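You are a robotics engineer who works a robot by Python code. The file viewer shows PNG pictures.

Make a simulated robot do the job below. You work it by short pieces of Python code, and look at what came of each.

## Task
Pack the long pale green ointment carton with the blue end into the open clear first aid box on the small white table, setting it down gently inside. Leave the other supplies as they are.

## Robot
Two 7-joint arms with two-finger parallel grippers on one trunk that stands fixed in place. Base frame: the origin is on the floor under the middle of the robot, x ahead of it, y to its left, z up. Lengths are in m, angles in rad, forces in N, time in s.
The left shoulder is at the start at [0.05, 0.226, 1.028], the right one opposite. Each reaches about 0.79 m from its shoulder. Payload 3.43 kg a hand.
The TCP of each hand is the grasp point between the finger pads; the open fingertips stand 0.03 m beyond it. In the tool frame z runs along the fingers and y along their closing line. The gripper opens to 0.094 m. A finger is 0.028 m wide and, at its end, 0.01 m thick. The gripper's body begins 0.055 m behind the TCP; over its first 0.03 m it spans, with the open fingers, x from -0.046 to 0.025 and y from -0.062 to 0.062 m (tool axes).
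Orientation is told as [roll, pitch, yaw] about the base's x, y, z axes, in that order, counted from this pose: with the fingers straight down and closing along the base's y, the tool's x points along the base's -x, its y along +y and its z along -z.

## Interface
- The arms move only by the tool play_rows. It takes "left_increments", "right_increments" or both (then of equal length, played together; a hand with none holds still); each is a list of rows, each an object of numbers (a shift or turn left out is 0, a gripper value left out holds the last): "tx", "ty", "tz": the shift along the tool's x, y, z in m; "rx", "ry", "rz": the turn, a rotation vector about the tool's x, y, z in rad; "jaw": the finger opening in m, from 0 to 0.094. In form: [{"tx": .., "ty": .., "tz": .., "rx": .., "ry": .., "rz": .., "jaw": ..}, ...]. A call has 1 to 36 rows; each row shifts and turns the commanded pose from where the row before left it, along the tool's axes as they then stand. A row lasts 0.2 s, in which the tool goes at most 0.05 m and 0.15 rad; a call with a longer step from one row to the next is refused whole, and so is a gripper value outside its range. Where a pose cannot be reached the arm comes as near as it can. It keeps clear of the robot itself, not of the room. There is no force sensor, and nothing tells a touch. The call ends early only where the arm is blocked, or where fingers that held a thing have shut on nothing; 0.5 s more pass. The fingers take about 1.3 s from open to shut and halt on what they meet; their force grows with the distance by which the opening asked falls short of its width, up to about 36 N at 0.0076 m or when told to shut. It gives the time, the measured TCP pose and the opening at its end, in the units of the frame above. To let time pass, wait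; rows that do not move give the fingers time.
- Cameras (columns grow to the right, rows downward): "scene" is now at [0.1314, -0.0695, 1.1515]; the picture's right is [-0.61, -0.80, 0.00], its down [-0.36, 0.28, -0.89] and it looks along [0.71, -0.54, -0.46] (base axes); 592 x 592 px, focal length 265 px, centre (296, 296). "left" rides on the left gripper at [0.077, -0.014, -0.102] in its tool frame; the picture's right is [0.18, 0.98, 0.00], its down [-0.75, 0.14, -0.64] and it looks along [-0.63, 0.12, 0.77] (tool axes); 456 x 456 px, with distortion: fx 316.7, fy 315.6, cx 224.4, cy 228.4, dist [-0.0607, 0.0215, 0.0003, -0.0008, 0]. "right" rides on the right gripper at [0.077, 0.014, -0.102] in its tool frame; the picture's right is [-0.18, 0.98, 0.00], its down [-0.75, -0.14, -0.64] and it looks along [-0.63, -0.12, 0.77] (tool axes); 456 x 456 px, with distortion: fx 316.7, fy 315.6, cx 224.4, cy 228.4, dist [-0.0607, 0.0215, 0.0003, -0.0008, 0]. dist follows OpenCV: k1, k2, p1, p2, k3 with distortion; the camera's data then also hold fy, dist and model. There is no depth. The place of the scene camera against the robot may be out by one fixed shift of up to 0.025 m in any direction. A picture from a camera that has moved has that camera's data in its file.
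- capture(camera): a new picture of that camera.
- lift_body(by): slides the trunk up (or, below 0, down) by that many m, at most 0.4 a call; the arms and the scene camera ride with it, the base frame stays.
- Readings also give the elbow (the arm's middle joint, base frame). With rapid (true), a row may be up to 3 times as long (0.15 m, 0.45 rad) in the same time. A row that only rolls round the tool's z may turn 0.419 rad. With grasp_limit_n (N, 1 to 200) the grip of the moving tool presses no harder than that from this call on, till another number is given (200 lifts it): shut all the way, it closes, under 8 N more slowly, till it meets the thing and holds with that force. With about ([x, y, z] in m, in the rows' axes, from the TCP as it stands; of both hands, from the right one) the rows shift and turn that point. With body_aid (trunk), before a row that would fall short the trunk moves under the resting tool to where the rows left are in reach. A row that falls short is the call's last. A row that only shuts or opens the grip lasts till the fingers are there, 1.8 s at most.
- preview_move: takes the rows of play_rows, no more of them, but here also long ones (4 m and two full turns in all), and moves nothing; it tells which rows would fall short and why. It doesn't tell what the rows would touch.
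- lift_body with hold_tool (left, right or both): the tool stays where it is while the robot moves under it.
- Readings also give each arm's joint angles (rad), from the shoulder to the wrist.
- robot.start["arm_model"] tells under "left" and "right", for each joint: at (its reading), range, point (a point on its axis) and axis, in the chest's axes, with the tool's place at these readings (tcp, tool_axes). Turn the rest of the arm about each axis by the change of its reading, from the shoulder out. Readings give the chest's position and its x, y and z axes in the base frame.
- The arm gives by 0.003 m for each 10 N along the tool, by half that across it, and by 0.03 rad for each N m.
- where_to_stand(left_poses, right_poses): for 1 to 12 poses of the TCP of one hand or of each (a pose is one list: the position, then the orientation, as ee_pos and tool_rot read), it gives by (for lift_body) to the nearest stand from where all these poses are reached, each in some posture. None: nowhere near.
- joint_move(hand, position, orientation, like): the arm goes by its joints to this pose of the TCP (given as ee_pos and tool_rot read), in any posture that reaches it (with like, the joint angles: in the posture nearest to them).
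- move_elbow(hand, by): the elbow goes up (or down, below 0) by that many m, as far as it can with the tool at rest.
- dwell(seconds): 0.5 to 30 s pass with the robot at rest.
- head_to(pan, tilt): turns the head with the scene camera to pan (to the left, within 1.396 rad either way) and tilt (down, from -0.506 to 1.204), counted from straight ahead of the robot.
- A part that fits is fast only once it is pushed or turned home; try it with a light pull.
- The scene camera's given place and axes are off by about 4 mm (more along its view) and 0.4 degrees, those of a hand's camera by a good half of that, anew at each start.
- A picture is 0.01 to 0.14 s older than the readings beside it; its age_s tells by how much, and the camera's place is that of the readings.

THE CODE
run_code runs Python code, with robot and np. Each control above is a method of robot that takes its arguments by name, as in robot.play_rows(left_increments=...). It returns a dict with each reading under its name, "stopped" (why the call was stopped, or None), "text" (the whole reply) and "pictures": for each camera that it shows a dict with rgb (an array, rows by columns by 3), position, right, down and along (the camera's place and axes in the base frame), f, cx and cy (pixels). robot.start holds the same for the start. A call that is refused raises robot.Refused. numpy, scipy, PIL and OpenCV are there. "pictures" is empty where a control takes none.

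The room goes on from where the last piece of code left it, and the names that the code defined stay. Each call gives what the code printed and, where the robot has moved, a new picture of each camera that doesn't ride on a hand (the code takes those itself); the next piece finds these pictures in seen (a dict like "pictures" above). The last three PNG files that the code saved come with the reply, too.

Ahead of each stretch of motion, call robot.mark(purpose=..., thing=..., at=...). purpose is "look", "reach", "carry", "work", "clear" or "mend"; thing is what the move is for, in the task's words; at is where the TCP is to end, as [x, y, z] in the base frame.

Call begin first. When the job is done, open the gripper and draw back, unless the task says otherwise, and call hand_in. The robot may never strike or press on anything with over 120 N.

Request:
begin()

```text
The code runs in /workdir/runs/start0.
t: 0.0
left_ee_pos: [0.4058, -0.0645, 0.9735]
left_tool_rot: [0.001, 0.001, 0.0]
left_width: 0.0938
left_joint angles: [1.7, 0.014, -1.279, 1.429, 1.662, -1.878, 1.449]
left_elbow: [0.3525, 0.2136, 1.0695]
right_ee_pos: [0.3223, -0.3899, 0.9867]
right_tool_rot: [0.0, 0.0, 0.0]
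right_width: 0.0938
right_joint angles: [0.101, 1.881, 0.225, 2.025, -1.145, 1.716, -2.637]
right_elbow: [0.0608, -0.5136, 1.1288]
trunk travel left (down, up): [-0.055, 0.212]
chest position: [-0.0004, 0.0002, 1.0267]
chest axes: [[1.0, 0.0, 0.0], [0.0, 1.0, 0.0], [0.0, 0.0, 1.0]]
head pan, tilt: [-0.651, 0.476]
at 0 s; pictures: scene
```

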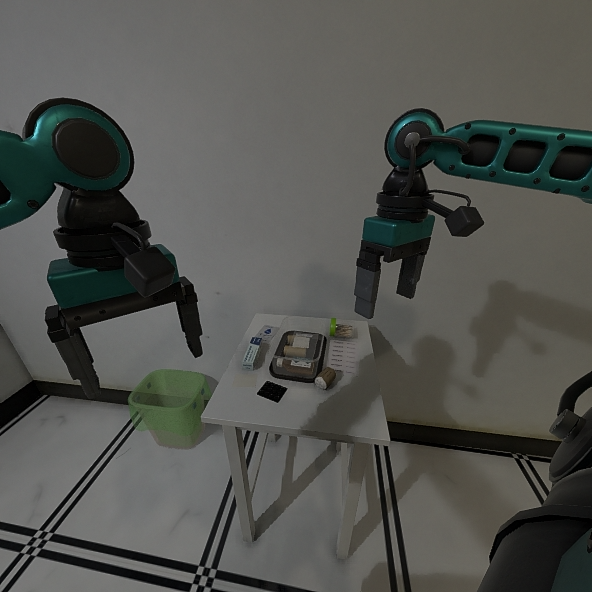

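```python
from PIL import Image
import cv2
print(robot.start.keys())
print(robot.start['text'])
S=robot.start['pictures']['scene']
print({k:v for k,v in S.items() if k!='rgb'})
im=Image.fromarray(S['rgb']).crop((195,290,405,460)).resize((1260,1020),Image.BICUBIC); im.save('s.png')
P={}
for c in ['left','right']:
    r=robot.capture(camera=c); P[c]=r['pictures'][c]
    print({k:v for k,v in P[c].items() if k!='rgb'})
    Image.fromarray(P[c]['rgb']).resize((912,912),Image.BICUBIC).save(c+'.png')
print(robot.start['arm_model'])
```

```text
dict_keys(['stopped', 'text', 't', 'left_ee_pos', 'left_tool_rot', 'left_width', 'left_joint angles', 'left_elbow', 'right_ee_pos', 'right_tool_rot', 'right_width', 'right_joint angles', 'right_elbow', 'trunk travel left (down, up)', 'chest position', 'chest axes', 'head pan, tilt', 'pictures', 'arm_model'])
t: 0.0
left_ee_pos: [0.4058, -0.0645, 0.9735]
left_tool_rot: [0.001, 0.001, 0.0]
left_width: 0.0938
left_joint angles: [1.7, 0.014, -1.279, 1.429, 1.662, -1.878, 1.449]
left_elbow: [0.3525, 0.2136, 1.0695]
right_ee_pos: [0.3223, -0.3899, 0.9867]
right_tool_rot: [0.0, 0.0, 0.0]
right_width: 0.0938
right_joint angles: [0.101, 1.881, 0.225, 2.025, -1.145, 1.716, -2.637]
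right_elbow: [0.0608, -0.5136, 1.1288]
trunk travel left (down, up): [-0.055, 0.212]
chest position: [-0.0004, 0.0002, 1.0267]
chest axes: [[1.0, 0.0, 0.0], [0.0, 1.0, 0.0], [0.0, 0.0, 1.0]]
head pan, tilt: [-0.651, 0.476]
{'position': array([ 0.1314, -0.0695,  1.1515]), 'right': array([-0.6053, -0.796 ,  0.    ]), 'down': array([-0.3645,  0.2772, -0.889 ]), 'along': array([ 0.7076, -0.5381, -0.458 ]), 'f': 265.1, 'cx': 296.0, 'cy': 296.0, 'age_s': 0.134}
{'position': array([ 0.3277, -0.079 ,  1.0738]), 'right': array([-0.1862,  0.9825,  0.0017]), 'down': array([0.754 , 0.1418, 0.6413]), 'along': array([ 0.6299,  0.1207, -0.7673]), 'f': 316.7, 'cx': 224.4, 'cy': 228.4, 'fy': 315.6, 'dist': array([-0.0607,  0.0215,  0.0003, -0.0008,  0.    ]), 'model': 'radial', 'age_s': 0.124}
{'position': array([ 0.2455, -0.3752,  1.0898]), 'right': array([ 1.835e-01,  9.830e-01, -2.000e-04]), 'down': array([ 0.7534, -0.1405,  0.6424]), 'along': array([ 0.6315, -0.118 , -0.7664]), 'f': 316.7, 'cx': 224.4, 'cy': 228.4, 'fy': 315.6, 'dist': array([-0.0607,  0.0215,  0.0003, -0.0008,  0.    ]), 'model': 'radial', 'age_s': 0.131}
{'left': {'at': [1.69995, 0.01396, -1.27915, 1.42908, 1.66243, -1.8778, 1.44915], 'range': [[-1.15192, 2.96706], [-0.40143, 2.56563], [-2.56563, 2.56563], [0.03491, 2.51327], [-2.86234, 2.86234], [-2.00713, 2.00713], [-3.00197, 3.00197]], 'point': [[0.05, 0.1612, 0.0], [0.05, 0.2256, 0.0], [0.1404, 0.2269, 0.0117], [0.3508, 0.2107, 0.0449], [0.3814, 0.1247, 0.075], [0.4047, -0.0644, 0.1355], [0.4047, -0.0644, 0.0805]], 'axis': [[0.0, -1.0, 0.0], [-0.1288, 0.0, 0.9917], [-0.9916, -0.014, -0.1288], [0.1273, -0.2876, -0.9493], [-0.1166, 0.9461, -0.3022], [-0.9925, -0.1222, 0.0002], [0.0002, 0.0, 1.0]], 'slides': [False, False, False, False, False, False, False], 'tcp':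 [0.4047, -0.0645, -0.0545], 'tool_axes': [[-1.0, -0.0009, 0.0002], [-0.0009, 1.0, 0.0], [-0.0002, 0.0, -1.0]]}, 'right': {'at': [0.10088, 1.88146, 0.2255, 2.02441, -1.14424, 1.71636, -2.63719], 'range': [[-1.15192, 2.96706], [-0.40143, 2.56563], [-2.56563, 2.56563], [0.03491, 2.51327], [-2.86234, 2.86234], [-2.00713, 2.00713], [-3.00197, 3.00197]], 'point': [[0.05, -0.1612, 0.0], [0.05, -0.2256, 0.0], [0.0472, -0.3124, 0.0277], [0.0596, -0.5135, 0.0986], [0.1488, -0.485, 0.1205], [0.3219, -0.3893, 0.1495], [0.3219, -0.3893, 0.0945]], 'axis': [[0.0, -1.0, 0.0], [-0.9949, 0.0, -0.1008], [-0.0308, -0.9521, 0.3042], [-0.316, 0.298, 0.9007], [0.8658, 0.4787, 0.1454], [-0.4839, 0.8751, 0.0], [0.0002, 0.0002, -1.0]], 'slides': [False, False, False, False, False, False, False], 'tcp': [0.322, -0.3892, -0.0405], 'tool_axes': [[-1.0, -0.0006, -0.0002], [-0.0006, 1.0, 0.0002], [0.0002, 0.0002, -1.0]]}}
at 0 s; pictures: s.png, left.png, right.png
```

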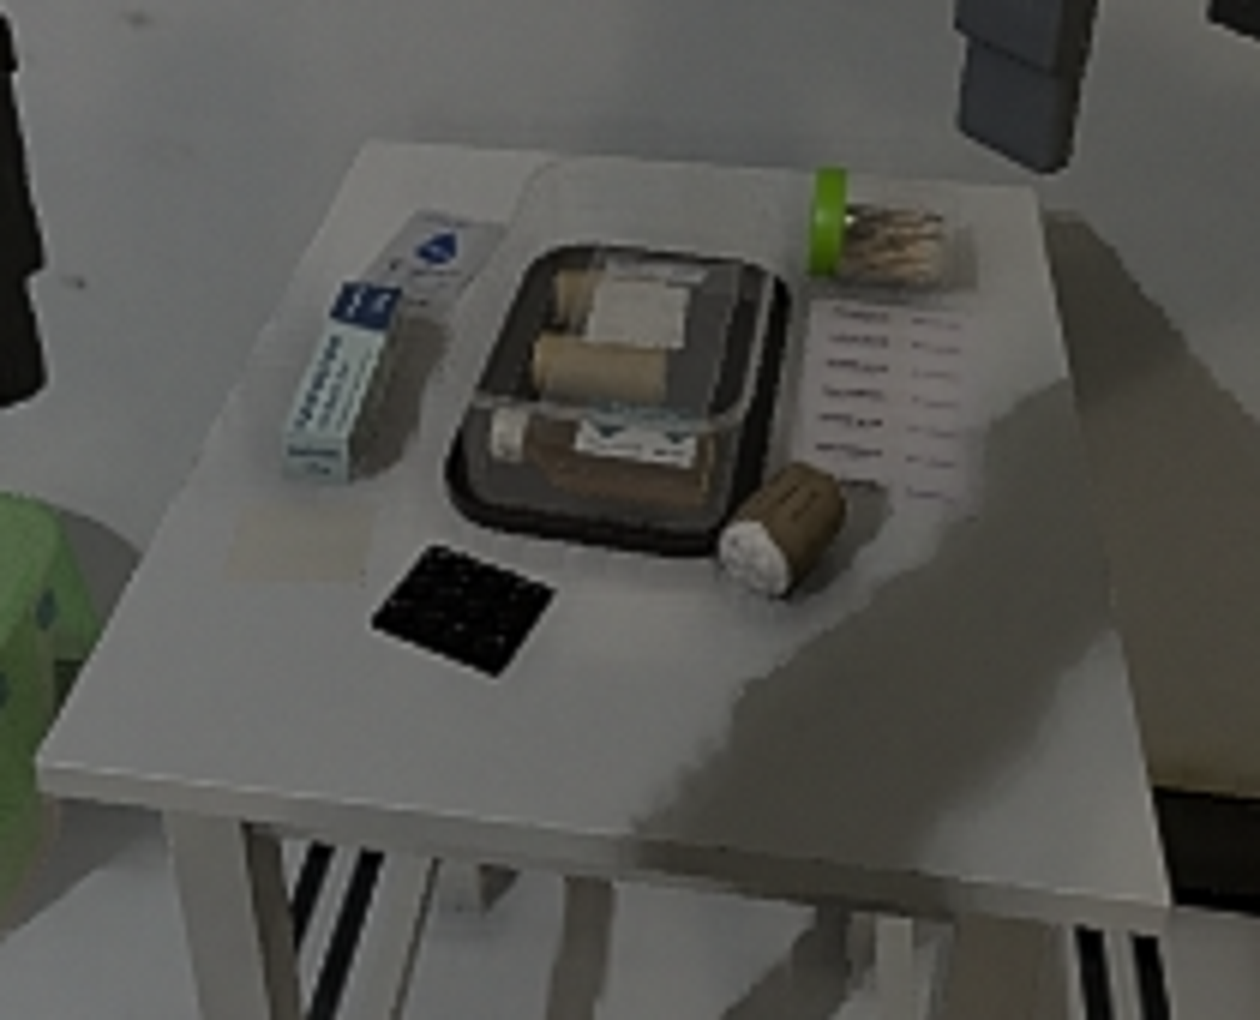

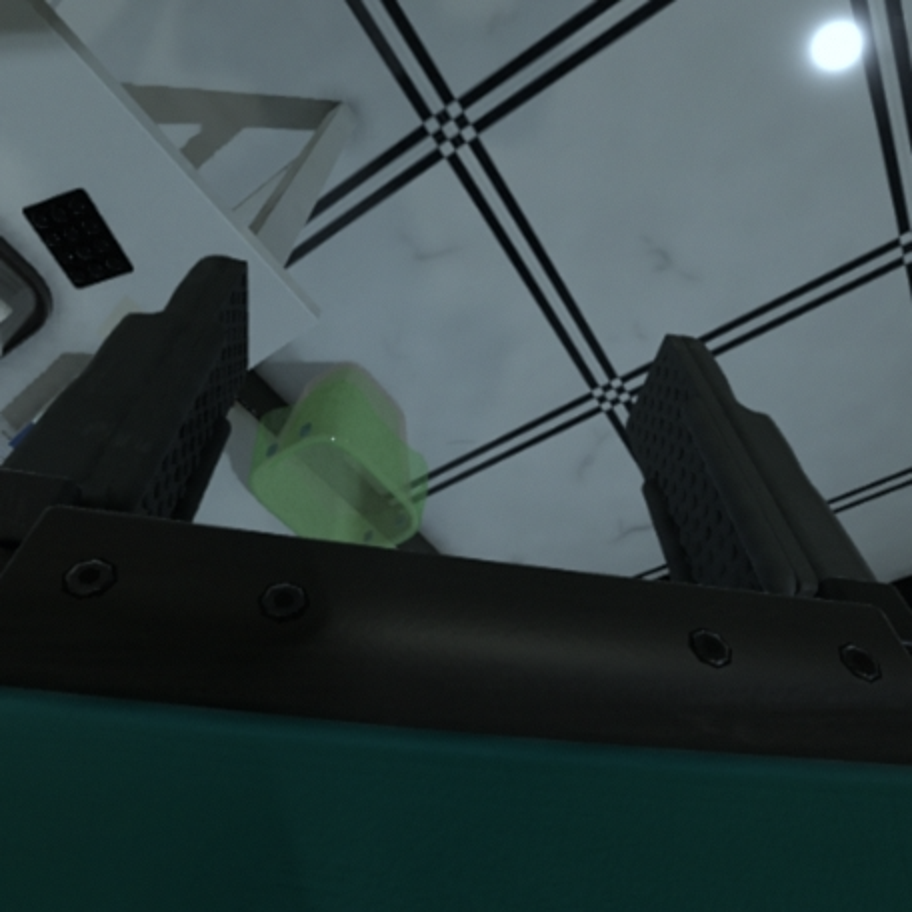

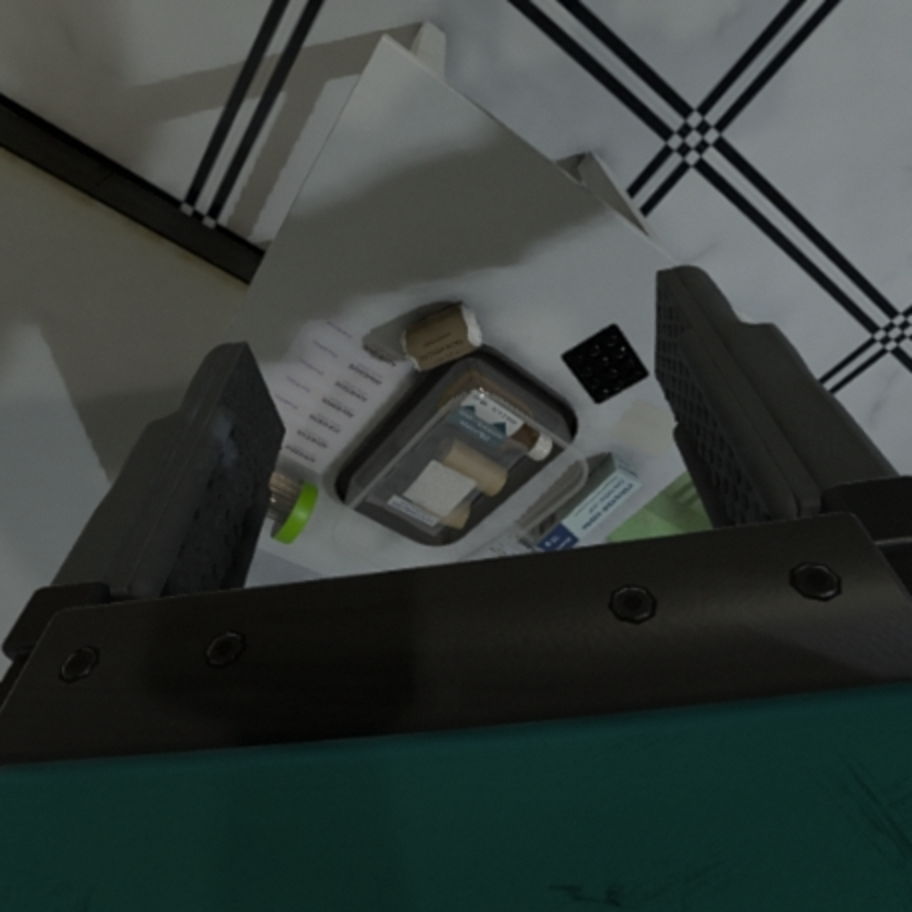

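```python
def ray(C,u,v):
    if 'dist' in C:
        K=np.array([[C['f'],0,C['cx']],[0,C['fy'],C['cy']],[0,0,1]])
        x,y=cv2.undistortPoints(np.array([[[u,v]]],float),K,np.array(C['dist']))[0,0]
    else:
        x=(u-C['cx'])/C['f']; y=(v-C['cy'])/C['f']
    d=x*np.array(C['right'])+y*np.array(C['down'])+np.array(C['along'])
    return np.array(C['position']),d/np.linalg.norm(d)
def proj(C,p):
    p=np.array(p,float)-np.array(C['position'])
    z=p@C['along']; x=p@C['right']/z; y=p@C['down']/z
    if 'dist' in C:
        k1,k2,p1,p2,k3=C['dist']; r2=x*x+y*y; s=1+k1*r2+k2*r2*r2
        x,y=x*s+2*p1*x*y+p2*(r2+2*x*x), y*s+p1*(r2+2*y*y)+2*p2*x*y
    return np.array([C['cx']+C['f']*x, C['cy']+C.get('fy',C['f'])*y])
def tri(obs):
    A=np.zeros((3,3));b=np.zeros(3);R=[]
    for C,u,v in obs:
        o,d=ray(C,u,v);M=np.eye(3)-np.outer(d,d);A+=M;b+=M@o;R.append((M,o))
    p=np.linalg.solve(A,b)
    return p.round(4),[round(float(np.linalg.norm(M@(p-o))),4) for M,o in R]
def onz(C,u,v,z):
    o,d=ray(C,u,v);return (o+d*(z-o[2])/d[2]).round(4)
def crop(C,box,s,name,gain=1.0):
    a=np.clip(C['rgb'].astype(float)*gain,0,255).astype(np.uint8)
    Image.fromarray(a).crop(box).resize(((box[2]-box[0])*s,(box[3]-box[1])*s),Image.BICUBIC).save(name)
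def sc(x,y): return (S,195+x/6-.5,290+y/6-.5)
def rr(x,y): return (P['right'],x/2-.5,y/2-.5)
def ll(x,y): return (P['left'],x/2-.5,y/2-.5)
print('table near right',tri([sc(1168,906),rr(386,35)]))
print('table near left',tri([sc(40,765),ll(318,318)]))
for n,s_,r_,l_ in [('b1',(497,677),(615,324),(82,187)),('b2',(372,623),(650,373),(134,270)),('b3',(432,543),(598,404),(78,289)),('b4',(556,592),(561,355),(23,210))]:
    print(n,tri([sc(*s_),rr(*r_),ll(*l_)]),tri([rr(*r_),ll(*l_)]))
crop(P['right'],(140,140,340,300),6,'r.png',1.7)
crop(S,(230,310,350,400),10,'s.png',1.7)
```

```text
table near right (array([ 0.2824, -0.4175,  0.661 ]), [0.0033, 0.0033])
table near left (array([ 0.5434, -0.1338,  0.6818]), [0.0047, 0.0047])
b1 (array([ 0.4938, -0.2922,  0.6567]), [0.0039, 0.0014, 0.0048]) (array([ 0.4946, -0.2921,  0.6512]), [0.0025, 0.0025])
b2 (array([ 0.5449, -0.2657,  0.6572]), [0.0047, 0.0014, 0.0045]) (array([ 0.5472, -0.2647,  0.65  ]), [0.0011, 0.0011])
b3 (array([ 0.5685, -0.3082,  0.6557]), [0.0044, 0.0009, 0.0046]) (array([ 0.5704, -0.308 ,  0.6494]), [0.0018, 0.0018])
b4 (array([ 0.5159, -0.3351,  0.6548]), [0.0041, 0.0011, 0.0042]) (array([ 0.5171, -0.3353,  0.649 ]), [0.0017, 0.0017])
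at 0 s; pictures: r.png, s.png
```

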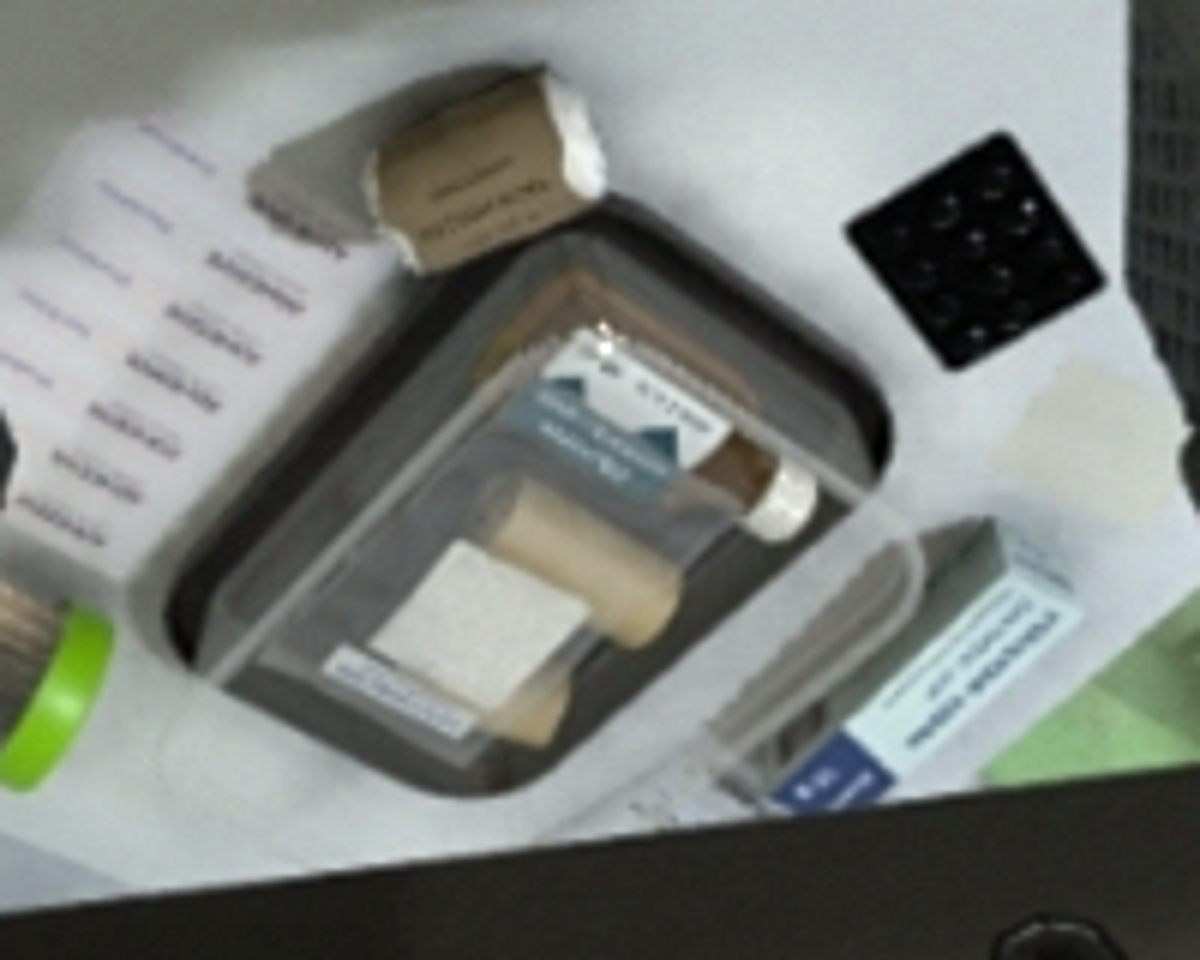

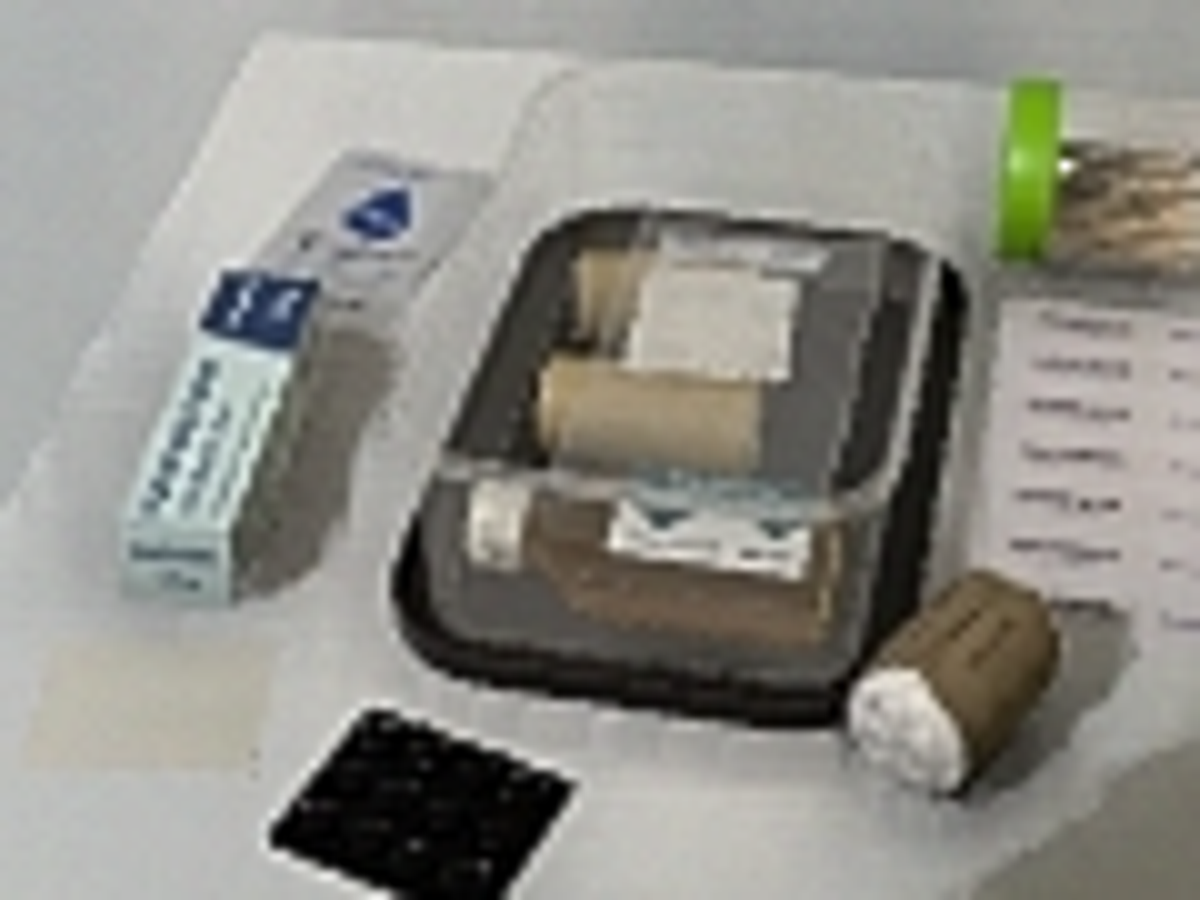

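```python
from scipy.optimize import least_squares
from scipy.spatial.transform import Rotation as Rot
print(onz(S,204,577,0),onz(*ll(449,128),0),onz(*rr(693,139),0))
print(onz(S,37,543,0),onz(*ll(612,394),0),onz(*rr(897,336),0))
crop(S,(0,490,260,592),5,'s.png',1.5)
crop(P['left'],(0,40,200,240),5,'l.png',1.5)
crop(S,(190,370,400,460),6,'s2.png',1.5)
```

```text
[ 0.5683 -0.0432  0.    ] [ 0.5504 -0.036   0.    ] [ 0.5572 -0.0367  0.    ]
[0.9902 0.3762 0.    ] [0.9799 0.3846 0.    ] [0.9951 0.3865 0.    ]
at 0 s; pictures: s.png, l.png, s2.png
```

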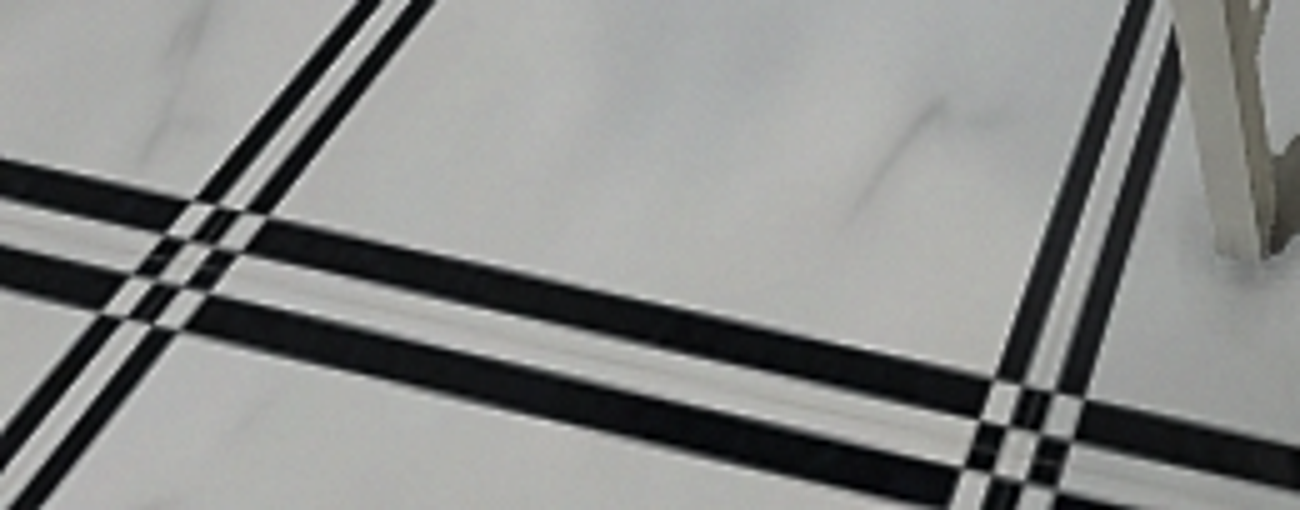

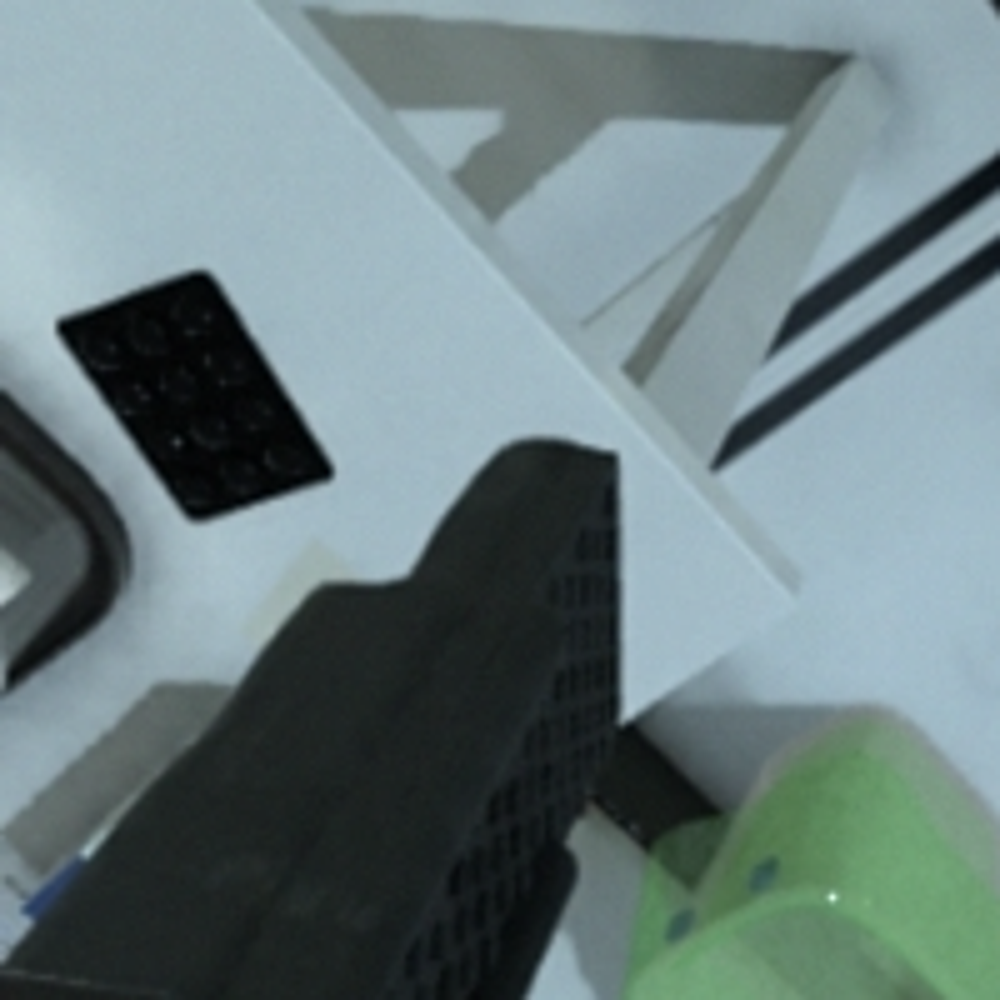

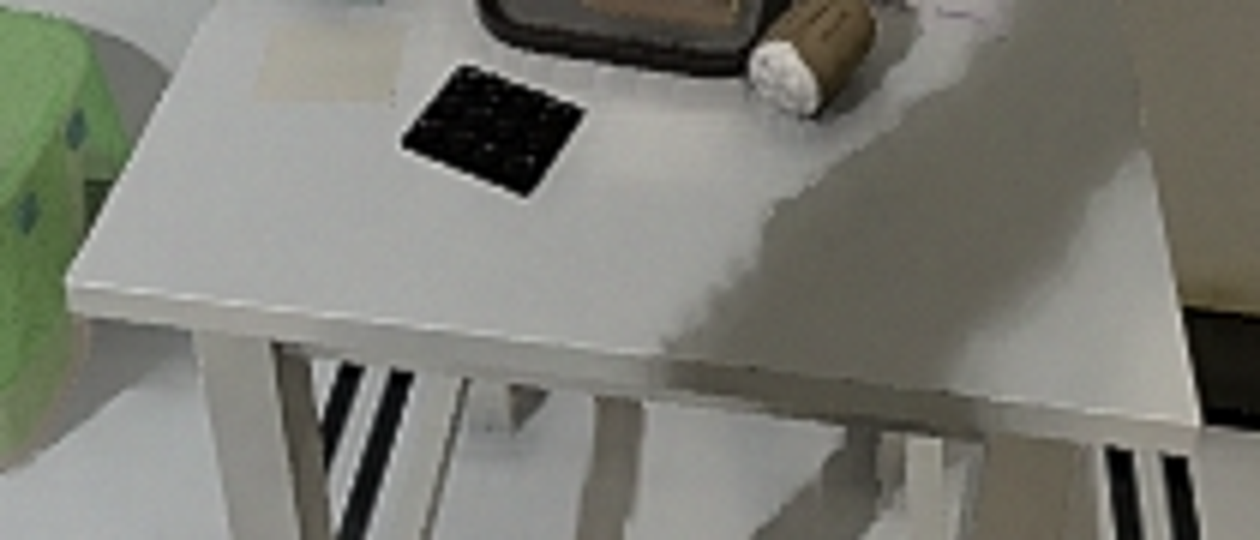

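```python
def adj(C,dp,dr):
    D=dict(C);R=Rot.from_rotvec(dr).as_matrix()
    D['position']=np.array(C['position'])+dp
    for k in['right','down','along']:D[k]=R@np.array(C[k])
    return D
def px(x,y,ox,oy,s): return (ox+x/s-.5,oy+y/s-.5)
s6=lambda x,y:px(x,y,190,370,6); s10=lambda x,y:px(x,y,230,310,10); r6=lambda x,y:px(x,y,140,140,6); l5=lambda x,y:px(x,y,0,40,5); h2=lambda x,y:px(x,y,0,0,2)
F=[('floor',{'s':px(1018,455,0,490,5),'l':h2(449,128),'r':h2(693,139)}),
('floor',{'s':px(186,264,0,490,5),'l':h2(612,394),'r':h2(897,336)}),
('tab',{'s':s6(526,198),'l':l5(205,267),'r':r6(1005,127)}),
('tab',{'s':s6(400,145),'l':l5(337,475),'r':r6(1110,282)}),
('tab',{'s':s6(460,62),'l':l5(195,524),'r':r6(953,376)}),
('tab',{'s':s6(588,110),'l':l5(53,322),'r':r6(841,229)}),
('tab',{'s':s6(67,283),'l':l5(797,600)}),
('tab',{'s':s6(1199,427),'r':h2(386,35)}),
('free',{'s':s10(125,532),'r':r6(1083,612)}),
('free',{'s':s10(230,535),'r':r6(1010,565)}),
('free',{'s':s10(298,351),'r':r6(840,727)}),
('free',{'s':s10(200,330),'r':r6(897,778)}),
('tab',{'s':s10(232,603),'r':r6(993,517)}),
]
C0={'s':S,'l':P['left'],'r':P['right']}
def cams(x): return {k:adj(C0[k],x[i*6:i*6+3],x[i*6+3:i*6+6]) for i,k in enumerate('slr')}
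p0=np.array([tri([(C0[k],*v) for k,v in o.items()])[0] for _,o in F])
def res(x):
    C=cams(x);zt=x[18];pts=x[19:].reshape(-1,3);r=[]
    for (t,o),p in zip(F,pts):
        for k,v in o.items(): r+=list((proj(C[k],p)-v)/0.5)
        if t=='floor': r.append(p[2]/0.0005)
        if t=='tab': r.append((p[2]-zt)/0.001)
    r+=list(x[0:3]/0.012)+list(x[3:6]/0.005)+list(x[6:9]/0.002)+list(x[9:12]/0.004)+list(x[12:15]/0.002)+list(x[15:18]/0.004)
    return np.array(r)
sol=least_squares(res,np.r_[np.zeros(18),0.65,p0.ravel()])
print(sol.cost,sol.x[:18].reshape(3,6).round(4),sol.x[18]);print(sol.x[19:].reshape(-1,3).round(4))
C1=cams(sol.x);zt=sol.x[18]
for n,q in [('far L',(222,270)),('far R',(319,278)),('near L',(125,532)),('near R',(230,535))]:
    print(n,onz(C1['s'],*s10(*q),zt+0.028))
for n,q in [('lid',(392,590)),('lid',(480,690)),('lid',(800,728)),('lid',(968,290)),('lid',(600,208)),('tabfar',(265,32))]:
    print(n,onz(C1['s'],*s10(*q),zt+0.005))
print('rim corner', tri([(C1['s'],*s10(860,495)),(C1['r'],*r6(590,325))]), tri([(C1['s'],*s10(365,440)),(C1['r'],*r6(918,570))]))
print('gauze',[tri([(C1['s'],*s10(*a)),(C1['r'],*r6(*b))]) for a,b in [((790,380),(460,540)),((622,365),(590,607)),((797,280),(368,645)),((655,262),(495,712))]])
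print('cap',tri([(C1['s'],*s10(497,520)),(C1['r'],*r6(785,500))]))
print('label',tri([(C1['s'],*s10(612,548)),(C1['r'],*r6(732,425))]))
```

```text
9.249515540662033 [[-0.0133  0.0094  0.002  -0.0042 -0.0026  0.0018]
 [ 0.0006 -0.0014  0.0005  0.0018 -0.0016 -0.0016]
 [-0.0002  0.0011 -0.0004  0.0002  0.004   0.0013]] 0.6519148844167332
[[ 0.5525 -0.0344 -0.    ]
 [ 0.9851  0.385   0.    ]
 [ 0.4926 -0.2913  0.652 ]
 [ 0.5457 -0.264   0.6518]
 [ 0.569  -0.3073  0.6519]
 [ 0.5147 -0.3351  0.652 ]
 [ 0.5629 -0.1338  0.6519]
 [ 0.278  -0.4183  0.6518]
 [ 0.6417 -0.2766  0.6769]
 [ 0.6198 -0.2975  0.6777]
 [ 0.6756 -0.3506  0.6794]
 [ 0.7049 -0.3342  0.6768]
 [ 0.623  -0.2976  0.652 ]]
far L [ 0.724  -0.3521  0.6799]
far R [ 0.7028 -0.3734  0.6799]
near L [ 0.6357 -0.275   0.6799]
near R [ 0.618  -0.2965  0.6799]
lid [ 0.5969 -0.3321  0.6569]
lid [ 0.552  -0.3306  0.6569]
lid [ 0.4925 -0.3876  0.6569]
lid [ 0.6031 -0.5481  0.6569]
lid [ 0.7093 -0.4823  0.6569]
tabfar [ 0.8753 -0.4507  0.6569]
rim corner (array([ 0.4849, -0.3994,  0.7292]), [0.0019, 0.0019]) (array([ 0.5931, -0.3267,  0.709 ]), [0.0036, 0.0036])
gauze [(array([ 0.5726, -0.4491,  0.6879]), [0.0006, 0.0006]), (array([ 0.6087, -0.418 ,  0.6841]), [0.0006, 0.0006]), (array([ 0.611 , -0.4841,  0.684 ]), [0.0, 0.0]), (array([ 0.6392, -0.4519,  0.6889]), [0.0006, 0.0006])]
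cap (array([ 0.586 , -0.3591,  0.6747]), [0.0002, 0.0002])
label (array([ 0.55  , -0.371 ,  0.6842]), [0.0003, 0.0003])
at 0 s; pictures: none, as the robot has not moved
```

```python
R0=np.diag([-1.,1,-1])
def Rm(rpy): return Rot.from_euler('xyz',rpy).as_matrix()@R0
def row(p0,Ra,p1,Rb,jaw=None):
    t=Ra.T@(np.array(p1)-np.array(p0)); r=Rot.from_matrix(Ra.T@Rb).as_rotvec()
    d=dict(tx=t[0],ty=t[1],tz=t[2],rx=r[0],ry=r[1],rz=r[2]); d={k:float(v) for k,v in d.items()}
    if jaw is not None:d['jaw']=float(jaw)
    return d
st=robot.start
pc=np.array(st['right_ee_pos']);Rc=Rm(st['right_tool_rot'])
yaw=np.radians(-43);cc=np.array([0.674,-0.326,0.665])
for tilt in [15,20,25,30,35]:
    a=np.radians(tilt);R=Rm([0,-a,yaw])
    z=zt+0.004+0.03*np.cos(a)+0.014*np.sin(a)
    p=cc-R[:,2]*0.02;p[2]=z
    print(tilt,p.round(3))
    print(robot.preview_move(right_increments=[row(pc,Rc,p,R)])['text'])
    print(robot.where_to_stand(right_poses=[list(map(float,p))+[0,float(-a),float(yaw)]])['text'])
crop(S,(340,160,500,330),6,'s.png',2)
crop(S,(30,200,220,410),5,'s2.png',2)
```

```text
15 [ 0.67  -0.322  0.689]
right hand would fall short: row 1 (row 1: joint 1, 2 at its end (1 is at the shoulder); short by 0.136 m and 0.227 rad; the last pose is in reach with the trunk moved by -0.05 m; with body_aid the robot looks for a place from which the rows are in reach)
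by: None
20 [ 0.669 -0.321  0.689]
right hand would fall short: row 1 (row 1: joint 1, 2 at its end (1 is at the shoulder); short by 0.13 m and 0.227 rad; another posture of the arm reaches the last pose; with body_aid the robot looks for a place from which the rows are in reach)
by: None
25 [ 0.668 -0.32   0.689]
right hand would fall short: row 1 (row 1: joint 1, 2 at its end (1 is at the shoulder); short by 0.125 m and 0.244 rad; another posture of the arm reaches the last pose; with body_aid the robot looks for a place from which the rows are in reach)
by: None
30 [ 0.667 -0.319  0.689]
right hand would fall short: row 1 (row 1: joint 1, 2 at its end (1 is at the shoulder); short by 0.122 m and 0.227 rad; another posture of the arm reaches the last pose; with body_aid the robot looks for a place from which the rows are in reach)
by: None
35 [ 0.666 -0.318  0.689]
right hand would fall short: row 1 (row 1: joint 1, 2 at its end (1 is at the shoulder); short by 0.121 m and 0.244 rad; another posture of the arm reaches the last pose; with body_aid the robot looks for a place from which the rows are in reach)
by: 0.0
at 0 s; pictures: scene, s.png, s2.png
```

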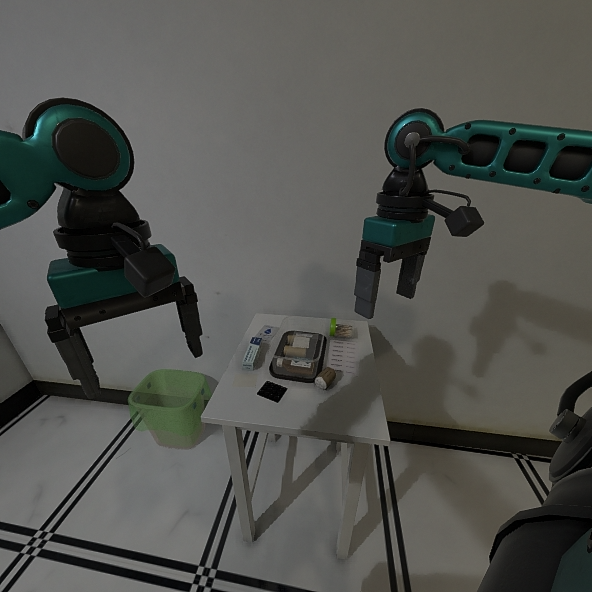

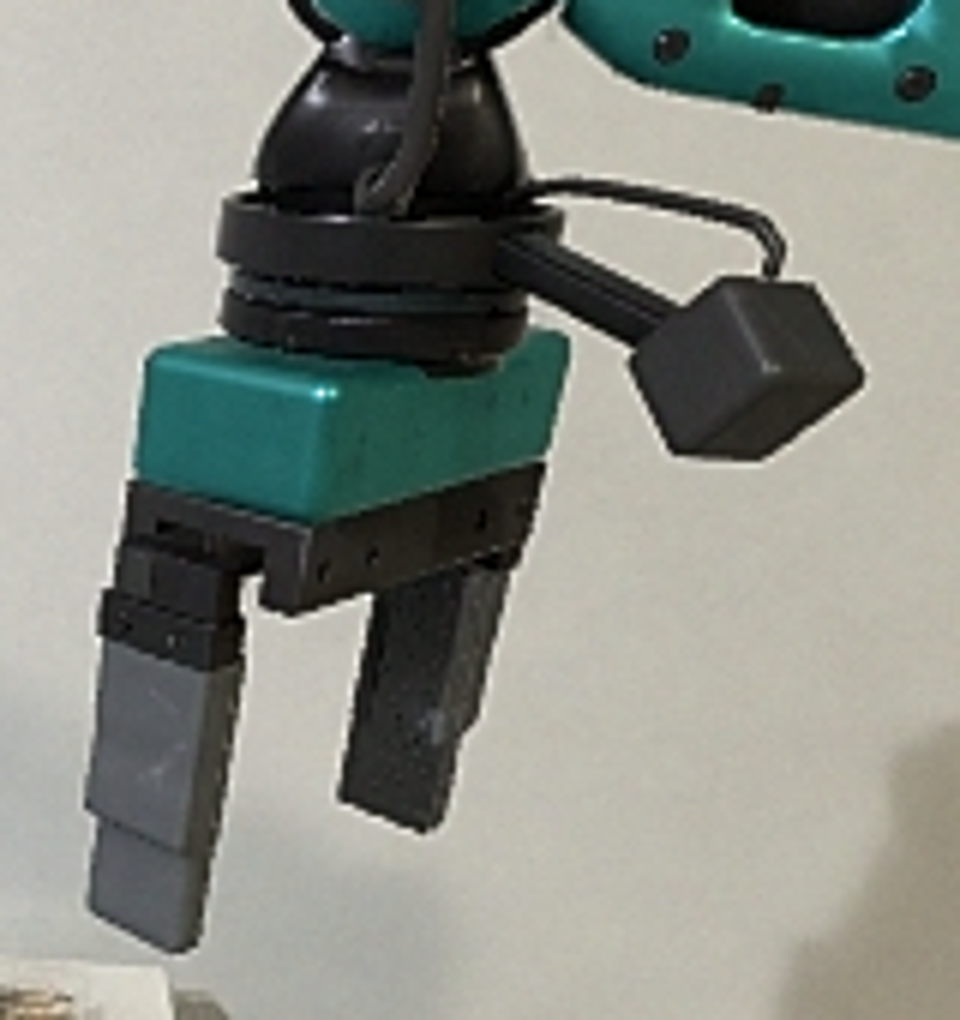

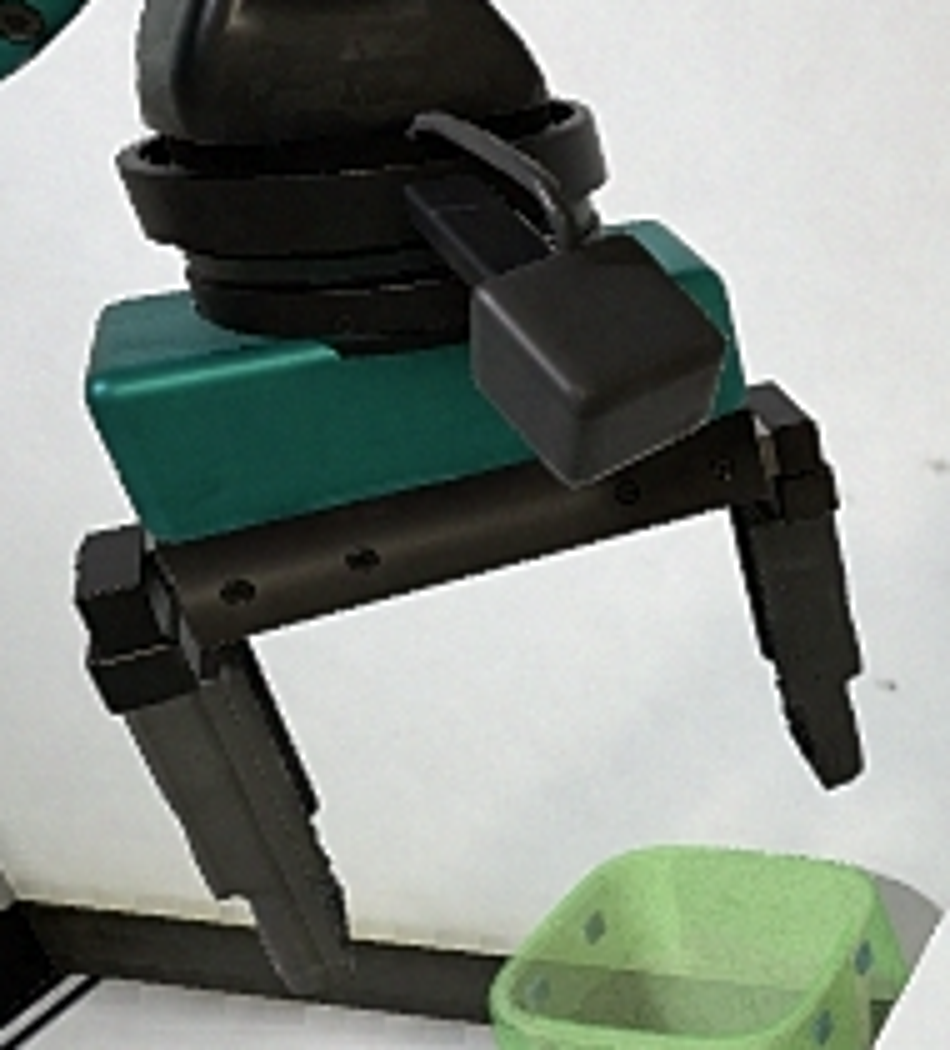

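```python
M=robot.start['arm_model']['right'];q0=np.array(M['at']);rng=np.array(M['range'])
def fk(q,chest=np.array([0,0,1.027])):
    T=np.eye(4);pts=[]
    for i in range(7):
        a=np.array(M['axis'][i]);a=a/np.linalg.norm(a);p=np.array(M['point'][i])
        pts.append(T[:3,:3]@p+T[:3,3]+chest)
        R=Rot.from_rotvec(a*(q[i]-q0[i])).as_matrix();A=np.eye(4);A[:3,:3]=R;A[:3,3]=p-R@p;T=T@A
    return T[:3,:3]@np.array(M['tcp'])+T[:3,3]+chest,T[:3,:3]@np.array(M['tool_axes']).T,np.array(pts)
def ik(p,R,qs,dz=0,w=0.002):
    def f(q):
        pp,RR,_=fk(q,np.array([0,0,1.027+dz]))
        return np.r_[pp-p,0.3*Rot.from_matrix(R.T@RR).as_rotvec(),w*(q-qs)]
    s=least_squares(f,np.clip(qs,rng[:,0]+.11,rng[:,1]-.11),bounds=(rng[:,0]+.1,rng[:,1]-.1))
    return s.x,np.linalg.norm(f(s.x)[:6])
qs=np.array([0.8,0.7,-0.2,0.8,-0.7,0.9,-2.0])
for dz in [0,-0.05]:
  for tilt in [15,20,25,30]:
    a=np.radians(tilt);R=Rm([0,-a,yaw])
    p=cc-R[:,2]*0.02;p[2]=0.689
    q,e=ik(p,R,qs,dz);q2,e2=ik(np.array([0.6,-0.43,0.72]),R,q,dz)
    print(dz,tilt,q.round(2),round(e,4),q2.round(2),round(e2,4))
R=Rm([0,-np.radians(25),yaw]);pg=np.array([0.668,-0.32,0.689])
for w1,t1 in [([0.45,-0.36,0.86],5),([0.40,-0.36,0.84],5),([0.36,-0.36,0.82],0),([0.50,-0.35,0.85],5)]:
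    R1=Rm([0,-np.radians(t1),yaw])
    print(w1,robot.preview_move(right_increments=[row(pc,Rc,w1,R1),row(w1,R1,pg+[0,0,0.09],R),row(pg+[0,0,0.09],R,pg,R)])['text'])
```

```text
0 15 [ 1.3   0.17 -1.39  0.14 -1.93  1.12 -2.36] 0.0073 [ 1.26  0.75 -1.4   0.9  -1.94  1.24 -2.19] 0.0
0 20 [ 1.27  0.26 -1.41  0.36 -2.04  1.11 -2.19] 0.0001 [ 1.24  0.79 -1.4   1.01 -2.04  1.2  -2.09] 0.0
0 25 [ 1.23  0.35 -1.39  0.58 -2.2   1.12 -2.03] 0.0 [ 1.2   0.82 -1.37  1.1  -2.17  1.18 -2.  ] 0.0
0 30 [ 1.19  0.39 -1.37  0.71 -2.35  1.12 -1.91] 0.0 [ 1.15  0.84 -1.34  1.17 -2.29  1.17 -1.92] 0.0
-0.05 15 [ 1.36  0.26 -1.38  0.31 -1.96  1.25 -2.29] 0.0001 [ 1.33  0.79 -1.37  0.98 -1.94  1.35 -2.19] 0.0
-0.05 20 [ 1.32  0.37 -1.36  0.58 -2.1   1.25 -2.12] 0.0 [ 1.29  0.83 -1.33  1.08 -2.05  1.32 -2.11] 0.0
-0.05 25 [ 1.29  0.42 -1.34  0.74 -2.22  1.25 -2.  ] 0.0 [ 1.25  0.85 -1.31  1.17 -2.16  1.3  -2.03] 0.0
-0.05 30 [ 1.25  0.46 -1.32  0.85 -2.35  1.25 -1.91] 0.0 [ 1.21  0.87 -1.29  1.25 -2.27  1.28 -1.96] 0.0
[0.45, -0.36, 0.86] right hand would fall short: row 2, 3 (row 2: joint 1, 2 at its end (1 is at the shoulder); short by 0.085 m and 0.122 rad; another posture of the arm reaches the last pose; with body_aid the robot looks for a place from which the rows are in reach)
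[0.4, -0.36, 0.84] right hand would fall short: row 2, 3 (row 2: joint 1, 2 at its end (1 is at the shoulder); short by 0.088 m and 0.105 rad; another posture of the arm reaches the last pose; with body_aid the robot looks for a place from which the rows are in reach)
[0.36, -0.36, 0.82] right hand would fall short: row 2, 3 (row 2: joint 1, 2 at its end (1 is at the shoulder); short by 0.091 m and 0.14 rad; another posture of the arm reaches the last pose; with body_aid the robot looks for a place from which the rows are in reach)
[0.5, -0.35, 0.85] right hand would fall short: row 2, 3 (row 2: joint 1, 2 at its end (1 is at the shoulder); short by 0.086 m and 0.157 rad; another posture of the arm reaches the last pose; with body_aid the robot looks for a place from which the rows are in reach)
at 0 s; pictures: scene
```

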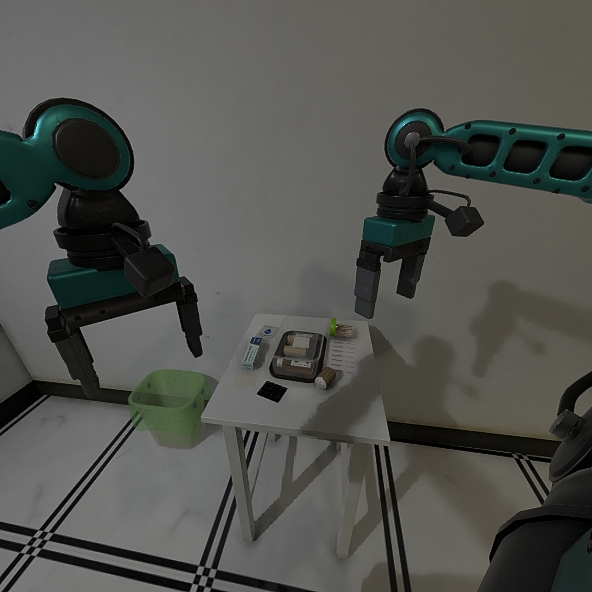

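```python
U=np.array([1,-1,0])/2**.5;V=np.array([1,1,0])/2**.5;Z=np.array([0,0,1.])
def uv(u,v,z):return u*U+v*V+z*Z
def touv(p):p=np.array(p);return np.array([p@U,p@V,p[2]]).round(4)
qg,_=ik(pg,R,np.array([1.0,0.4,-0.9,0.7,-1.8,1.0,-2.0]));print(qg.round(2))
ims=[]
for w1,t1 in [([0.57,-0.35,0.86],15),([0.55,-0.35,0.86],15),([0.58,-0.35,0.85],12),([0.58,-0.34,0.84],20)]:
    R1=Rm([0,-np.radians(t1),yaw]);q1,e=ik(np.array(w1),R1,np.array([1.1,0.9,-0.8,1.2,-1.5,1.3,-2.1]))
    print(w1,q1.round(2),e,fk(q1)[2][3].round(3))
    print(np.array([fk(q0+(q1-q0)*s)[0] for s in np.linspace(0,1,6)]).round(3).tolist())
    Cn=dict(P['right']);dR=R1@Rc.T
    Cn['position']=np.array(w1)+dR@(P['right']['position']-pc)
    for k in['right','down','along']:Cn[k]=dR@P['right'][k]
    im=P['right']['rgb'].copy()
    for poly,col in [([uv(.625,.045,.73),uv(.625,.185,.73),uv(.84,.185,.73),uv(.84,.045,.73)],(255,0,0)),([uv(.625,.045,.655),uv(.625,.185,.655),uv(.84,.185,.655),uv(.84,.045,.655)],(255,255,0)),([uv(.648,.23,.678),uv(.648,.26,.678),uv(.765,.263,.678),uv(.765,.233,.678)],(0,255,0))]:
        cv2.polylines(im,[np.array([proj(Cn,p) for p in poly]).astype(np.int32)],True,col,1)
    ims.append(im)
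Image.fromarray(np.vstack([np.hstack(ims[:2]),np.hstack(ims[2:])])).save('sim.png')
```

```text
[ 1.2   0.34 -1.29  0.58 -2.28  1.14 -2.05]
[0.57, -0.35, 0.86] [ 1.34  0.8  -1.13  1.34 -2.04  1.7  -1.95] 1.2831019671888101e-05 [ 0.27  -0.432  0.984]
[[0.322, -0.389, 0.986], [0.351, -0.439, 0.95], [0.392, -0.454, 0.9], [0.446, -0.435, 0.857], [0.508, -0.395, 0.84], [0.57, -0.35, 0.86]]
[0.55, -0.35, 0.86] [ 1.3   0.86 -1.11  1.46 -2.03  1.72 -1.91] 1.4206951983171798e-05 [ 0.256 -0.444  0.98 ]
[[0.322, -0.389, 0.986], [0.347, -0.435, 0.951], [0.384, -0.449, 0.903], [0.434, -0.432, 0.863], [0.491, -0.394, 0.846], [0.55, -0.35, 0.86]]
[0.58, -0.35, 0.85] [ 1.35  0.76 -1.15  1.24 -2.01  1.68 -2.  ] 1.2073872729766799e-05 [ 0.278 -0.422  0.984]
[[0.322, -0.389, 0.986], [0.354, -0.441, 0.95], [0.397, -0.458, 0.896], [0.454, -0.437, 0.85], [0.517, -0.395, 0.83], [0.58, -0.35, 0.85]]
[0.58, -0.34, 0.84] [ 1.3   0.78 -1.16  1.37 -2.14  1.64 -1.9 ] 1.490680547404124e-05 [ 0.272 -0.427  0.973]
[[0.322, -0.389, 0.986], [0.353, -0.439, 0.945], [0.396, -0.454, 0.89], [0.452, -0.433, 0.842], [0.515, -0.389, 0.822], [0.58, -0.34, 0.84]]
at 0 s; pictures: sim.png
```

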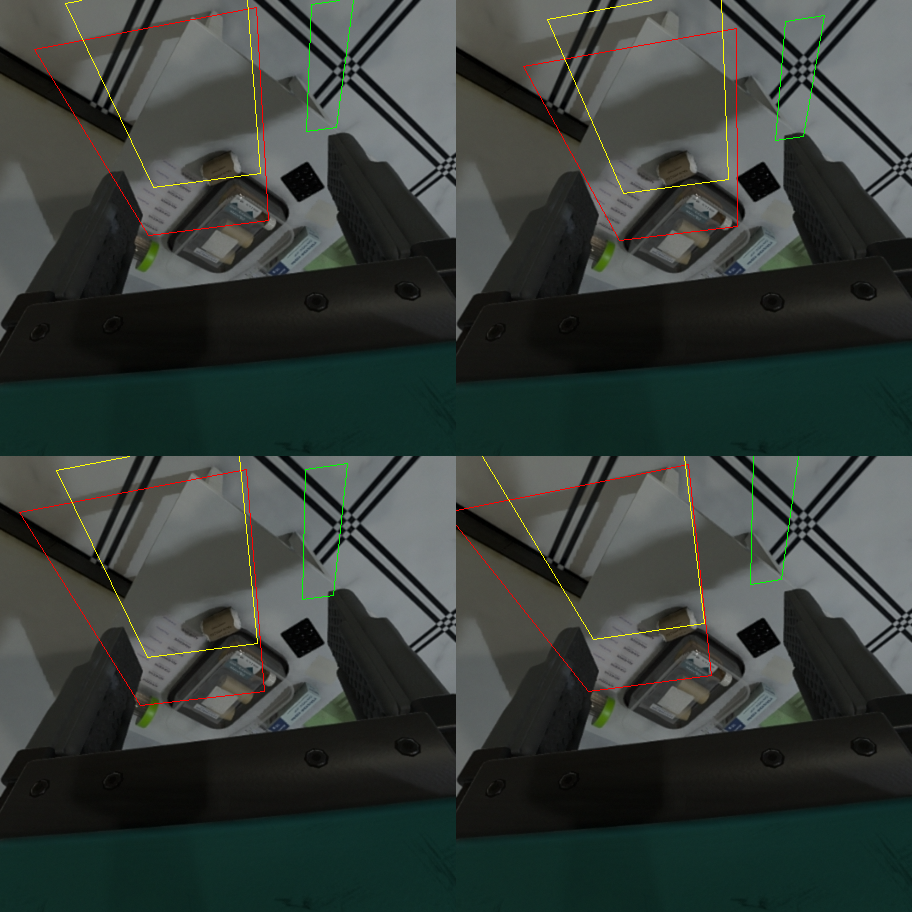

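```python
w1=[0.56,-0.345,0.865];t1=np.radians(11)
q1,e=ik(np.array(w1),Rm([0,-t1,yaw]),np.array([1.1,0.9,-0.8,1.2,-1.5,1.3,-2.1]));print(q1,e)
robot.mark(purpose='reach',thing='pale green ointment carton',at=[0.668,-0.32,0.689])
r=robot.joint_move(hand='right',position=w1,orientation=[0,float(-t1),float(yaw)],like=[float(x) for x in q1])
print(r['text'])
c=robot.capture(camera='right');A=c['pictures']['right'];print(c['text'])
crop(A,(0,0,456,300),3,'a.png',1.5)
```

```text
[ 1.34612358  0.80862226 -1.1197507   1.34168969 -1.97518832  1.74152239
 -1.95749391] 1.2291676086298238e-05
t: 3.0
left_ee_pos: [0.4058, -0.0646, 0.9734]
left_tool_rot: [0.001, 0.001, 0.0]
left_width: 0.0938
left_joint angles: [1.698, 0.014, -1.279, 1.429, 1.662, -1.876, 1.449]
left_elbow: [0.3506, 0.2113, 1.0733]
right_ee_pos: [0.5596, -0.3444, 0.8648]
right_tool_rot: [0.001, -0.189, -0.754]
right_width: 0.0938
right_joint angles: [1.349, 0.81, -1.126, 1.339, -1.972, 1.738, -1.955]
right_elbow: [0.2677, -0.4313, 0.987]
trunk travel left (down, up): [-0.055, 0.212]
chest position: [-0.0004, 0.0002, 1.0272]
chest axes: [[1.0, 0.0001, 0.0], [-0.0001, 1.0, 0.0], [0.0, 0.0, 1.0]]
head pan, tilt: [-0.651, 0.476]
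taken
at 3 s; pictures: scene, a.png
```

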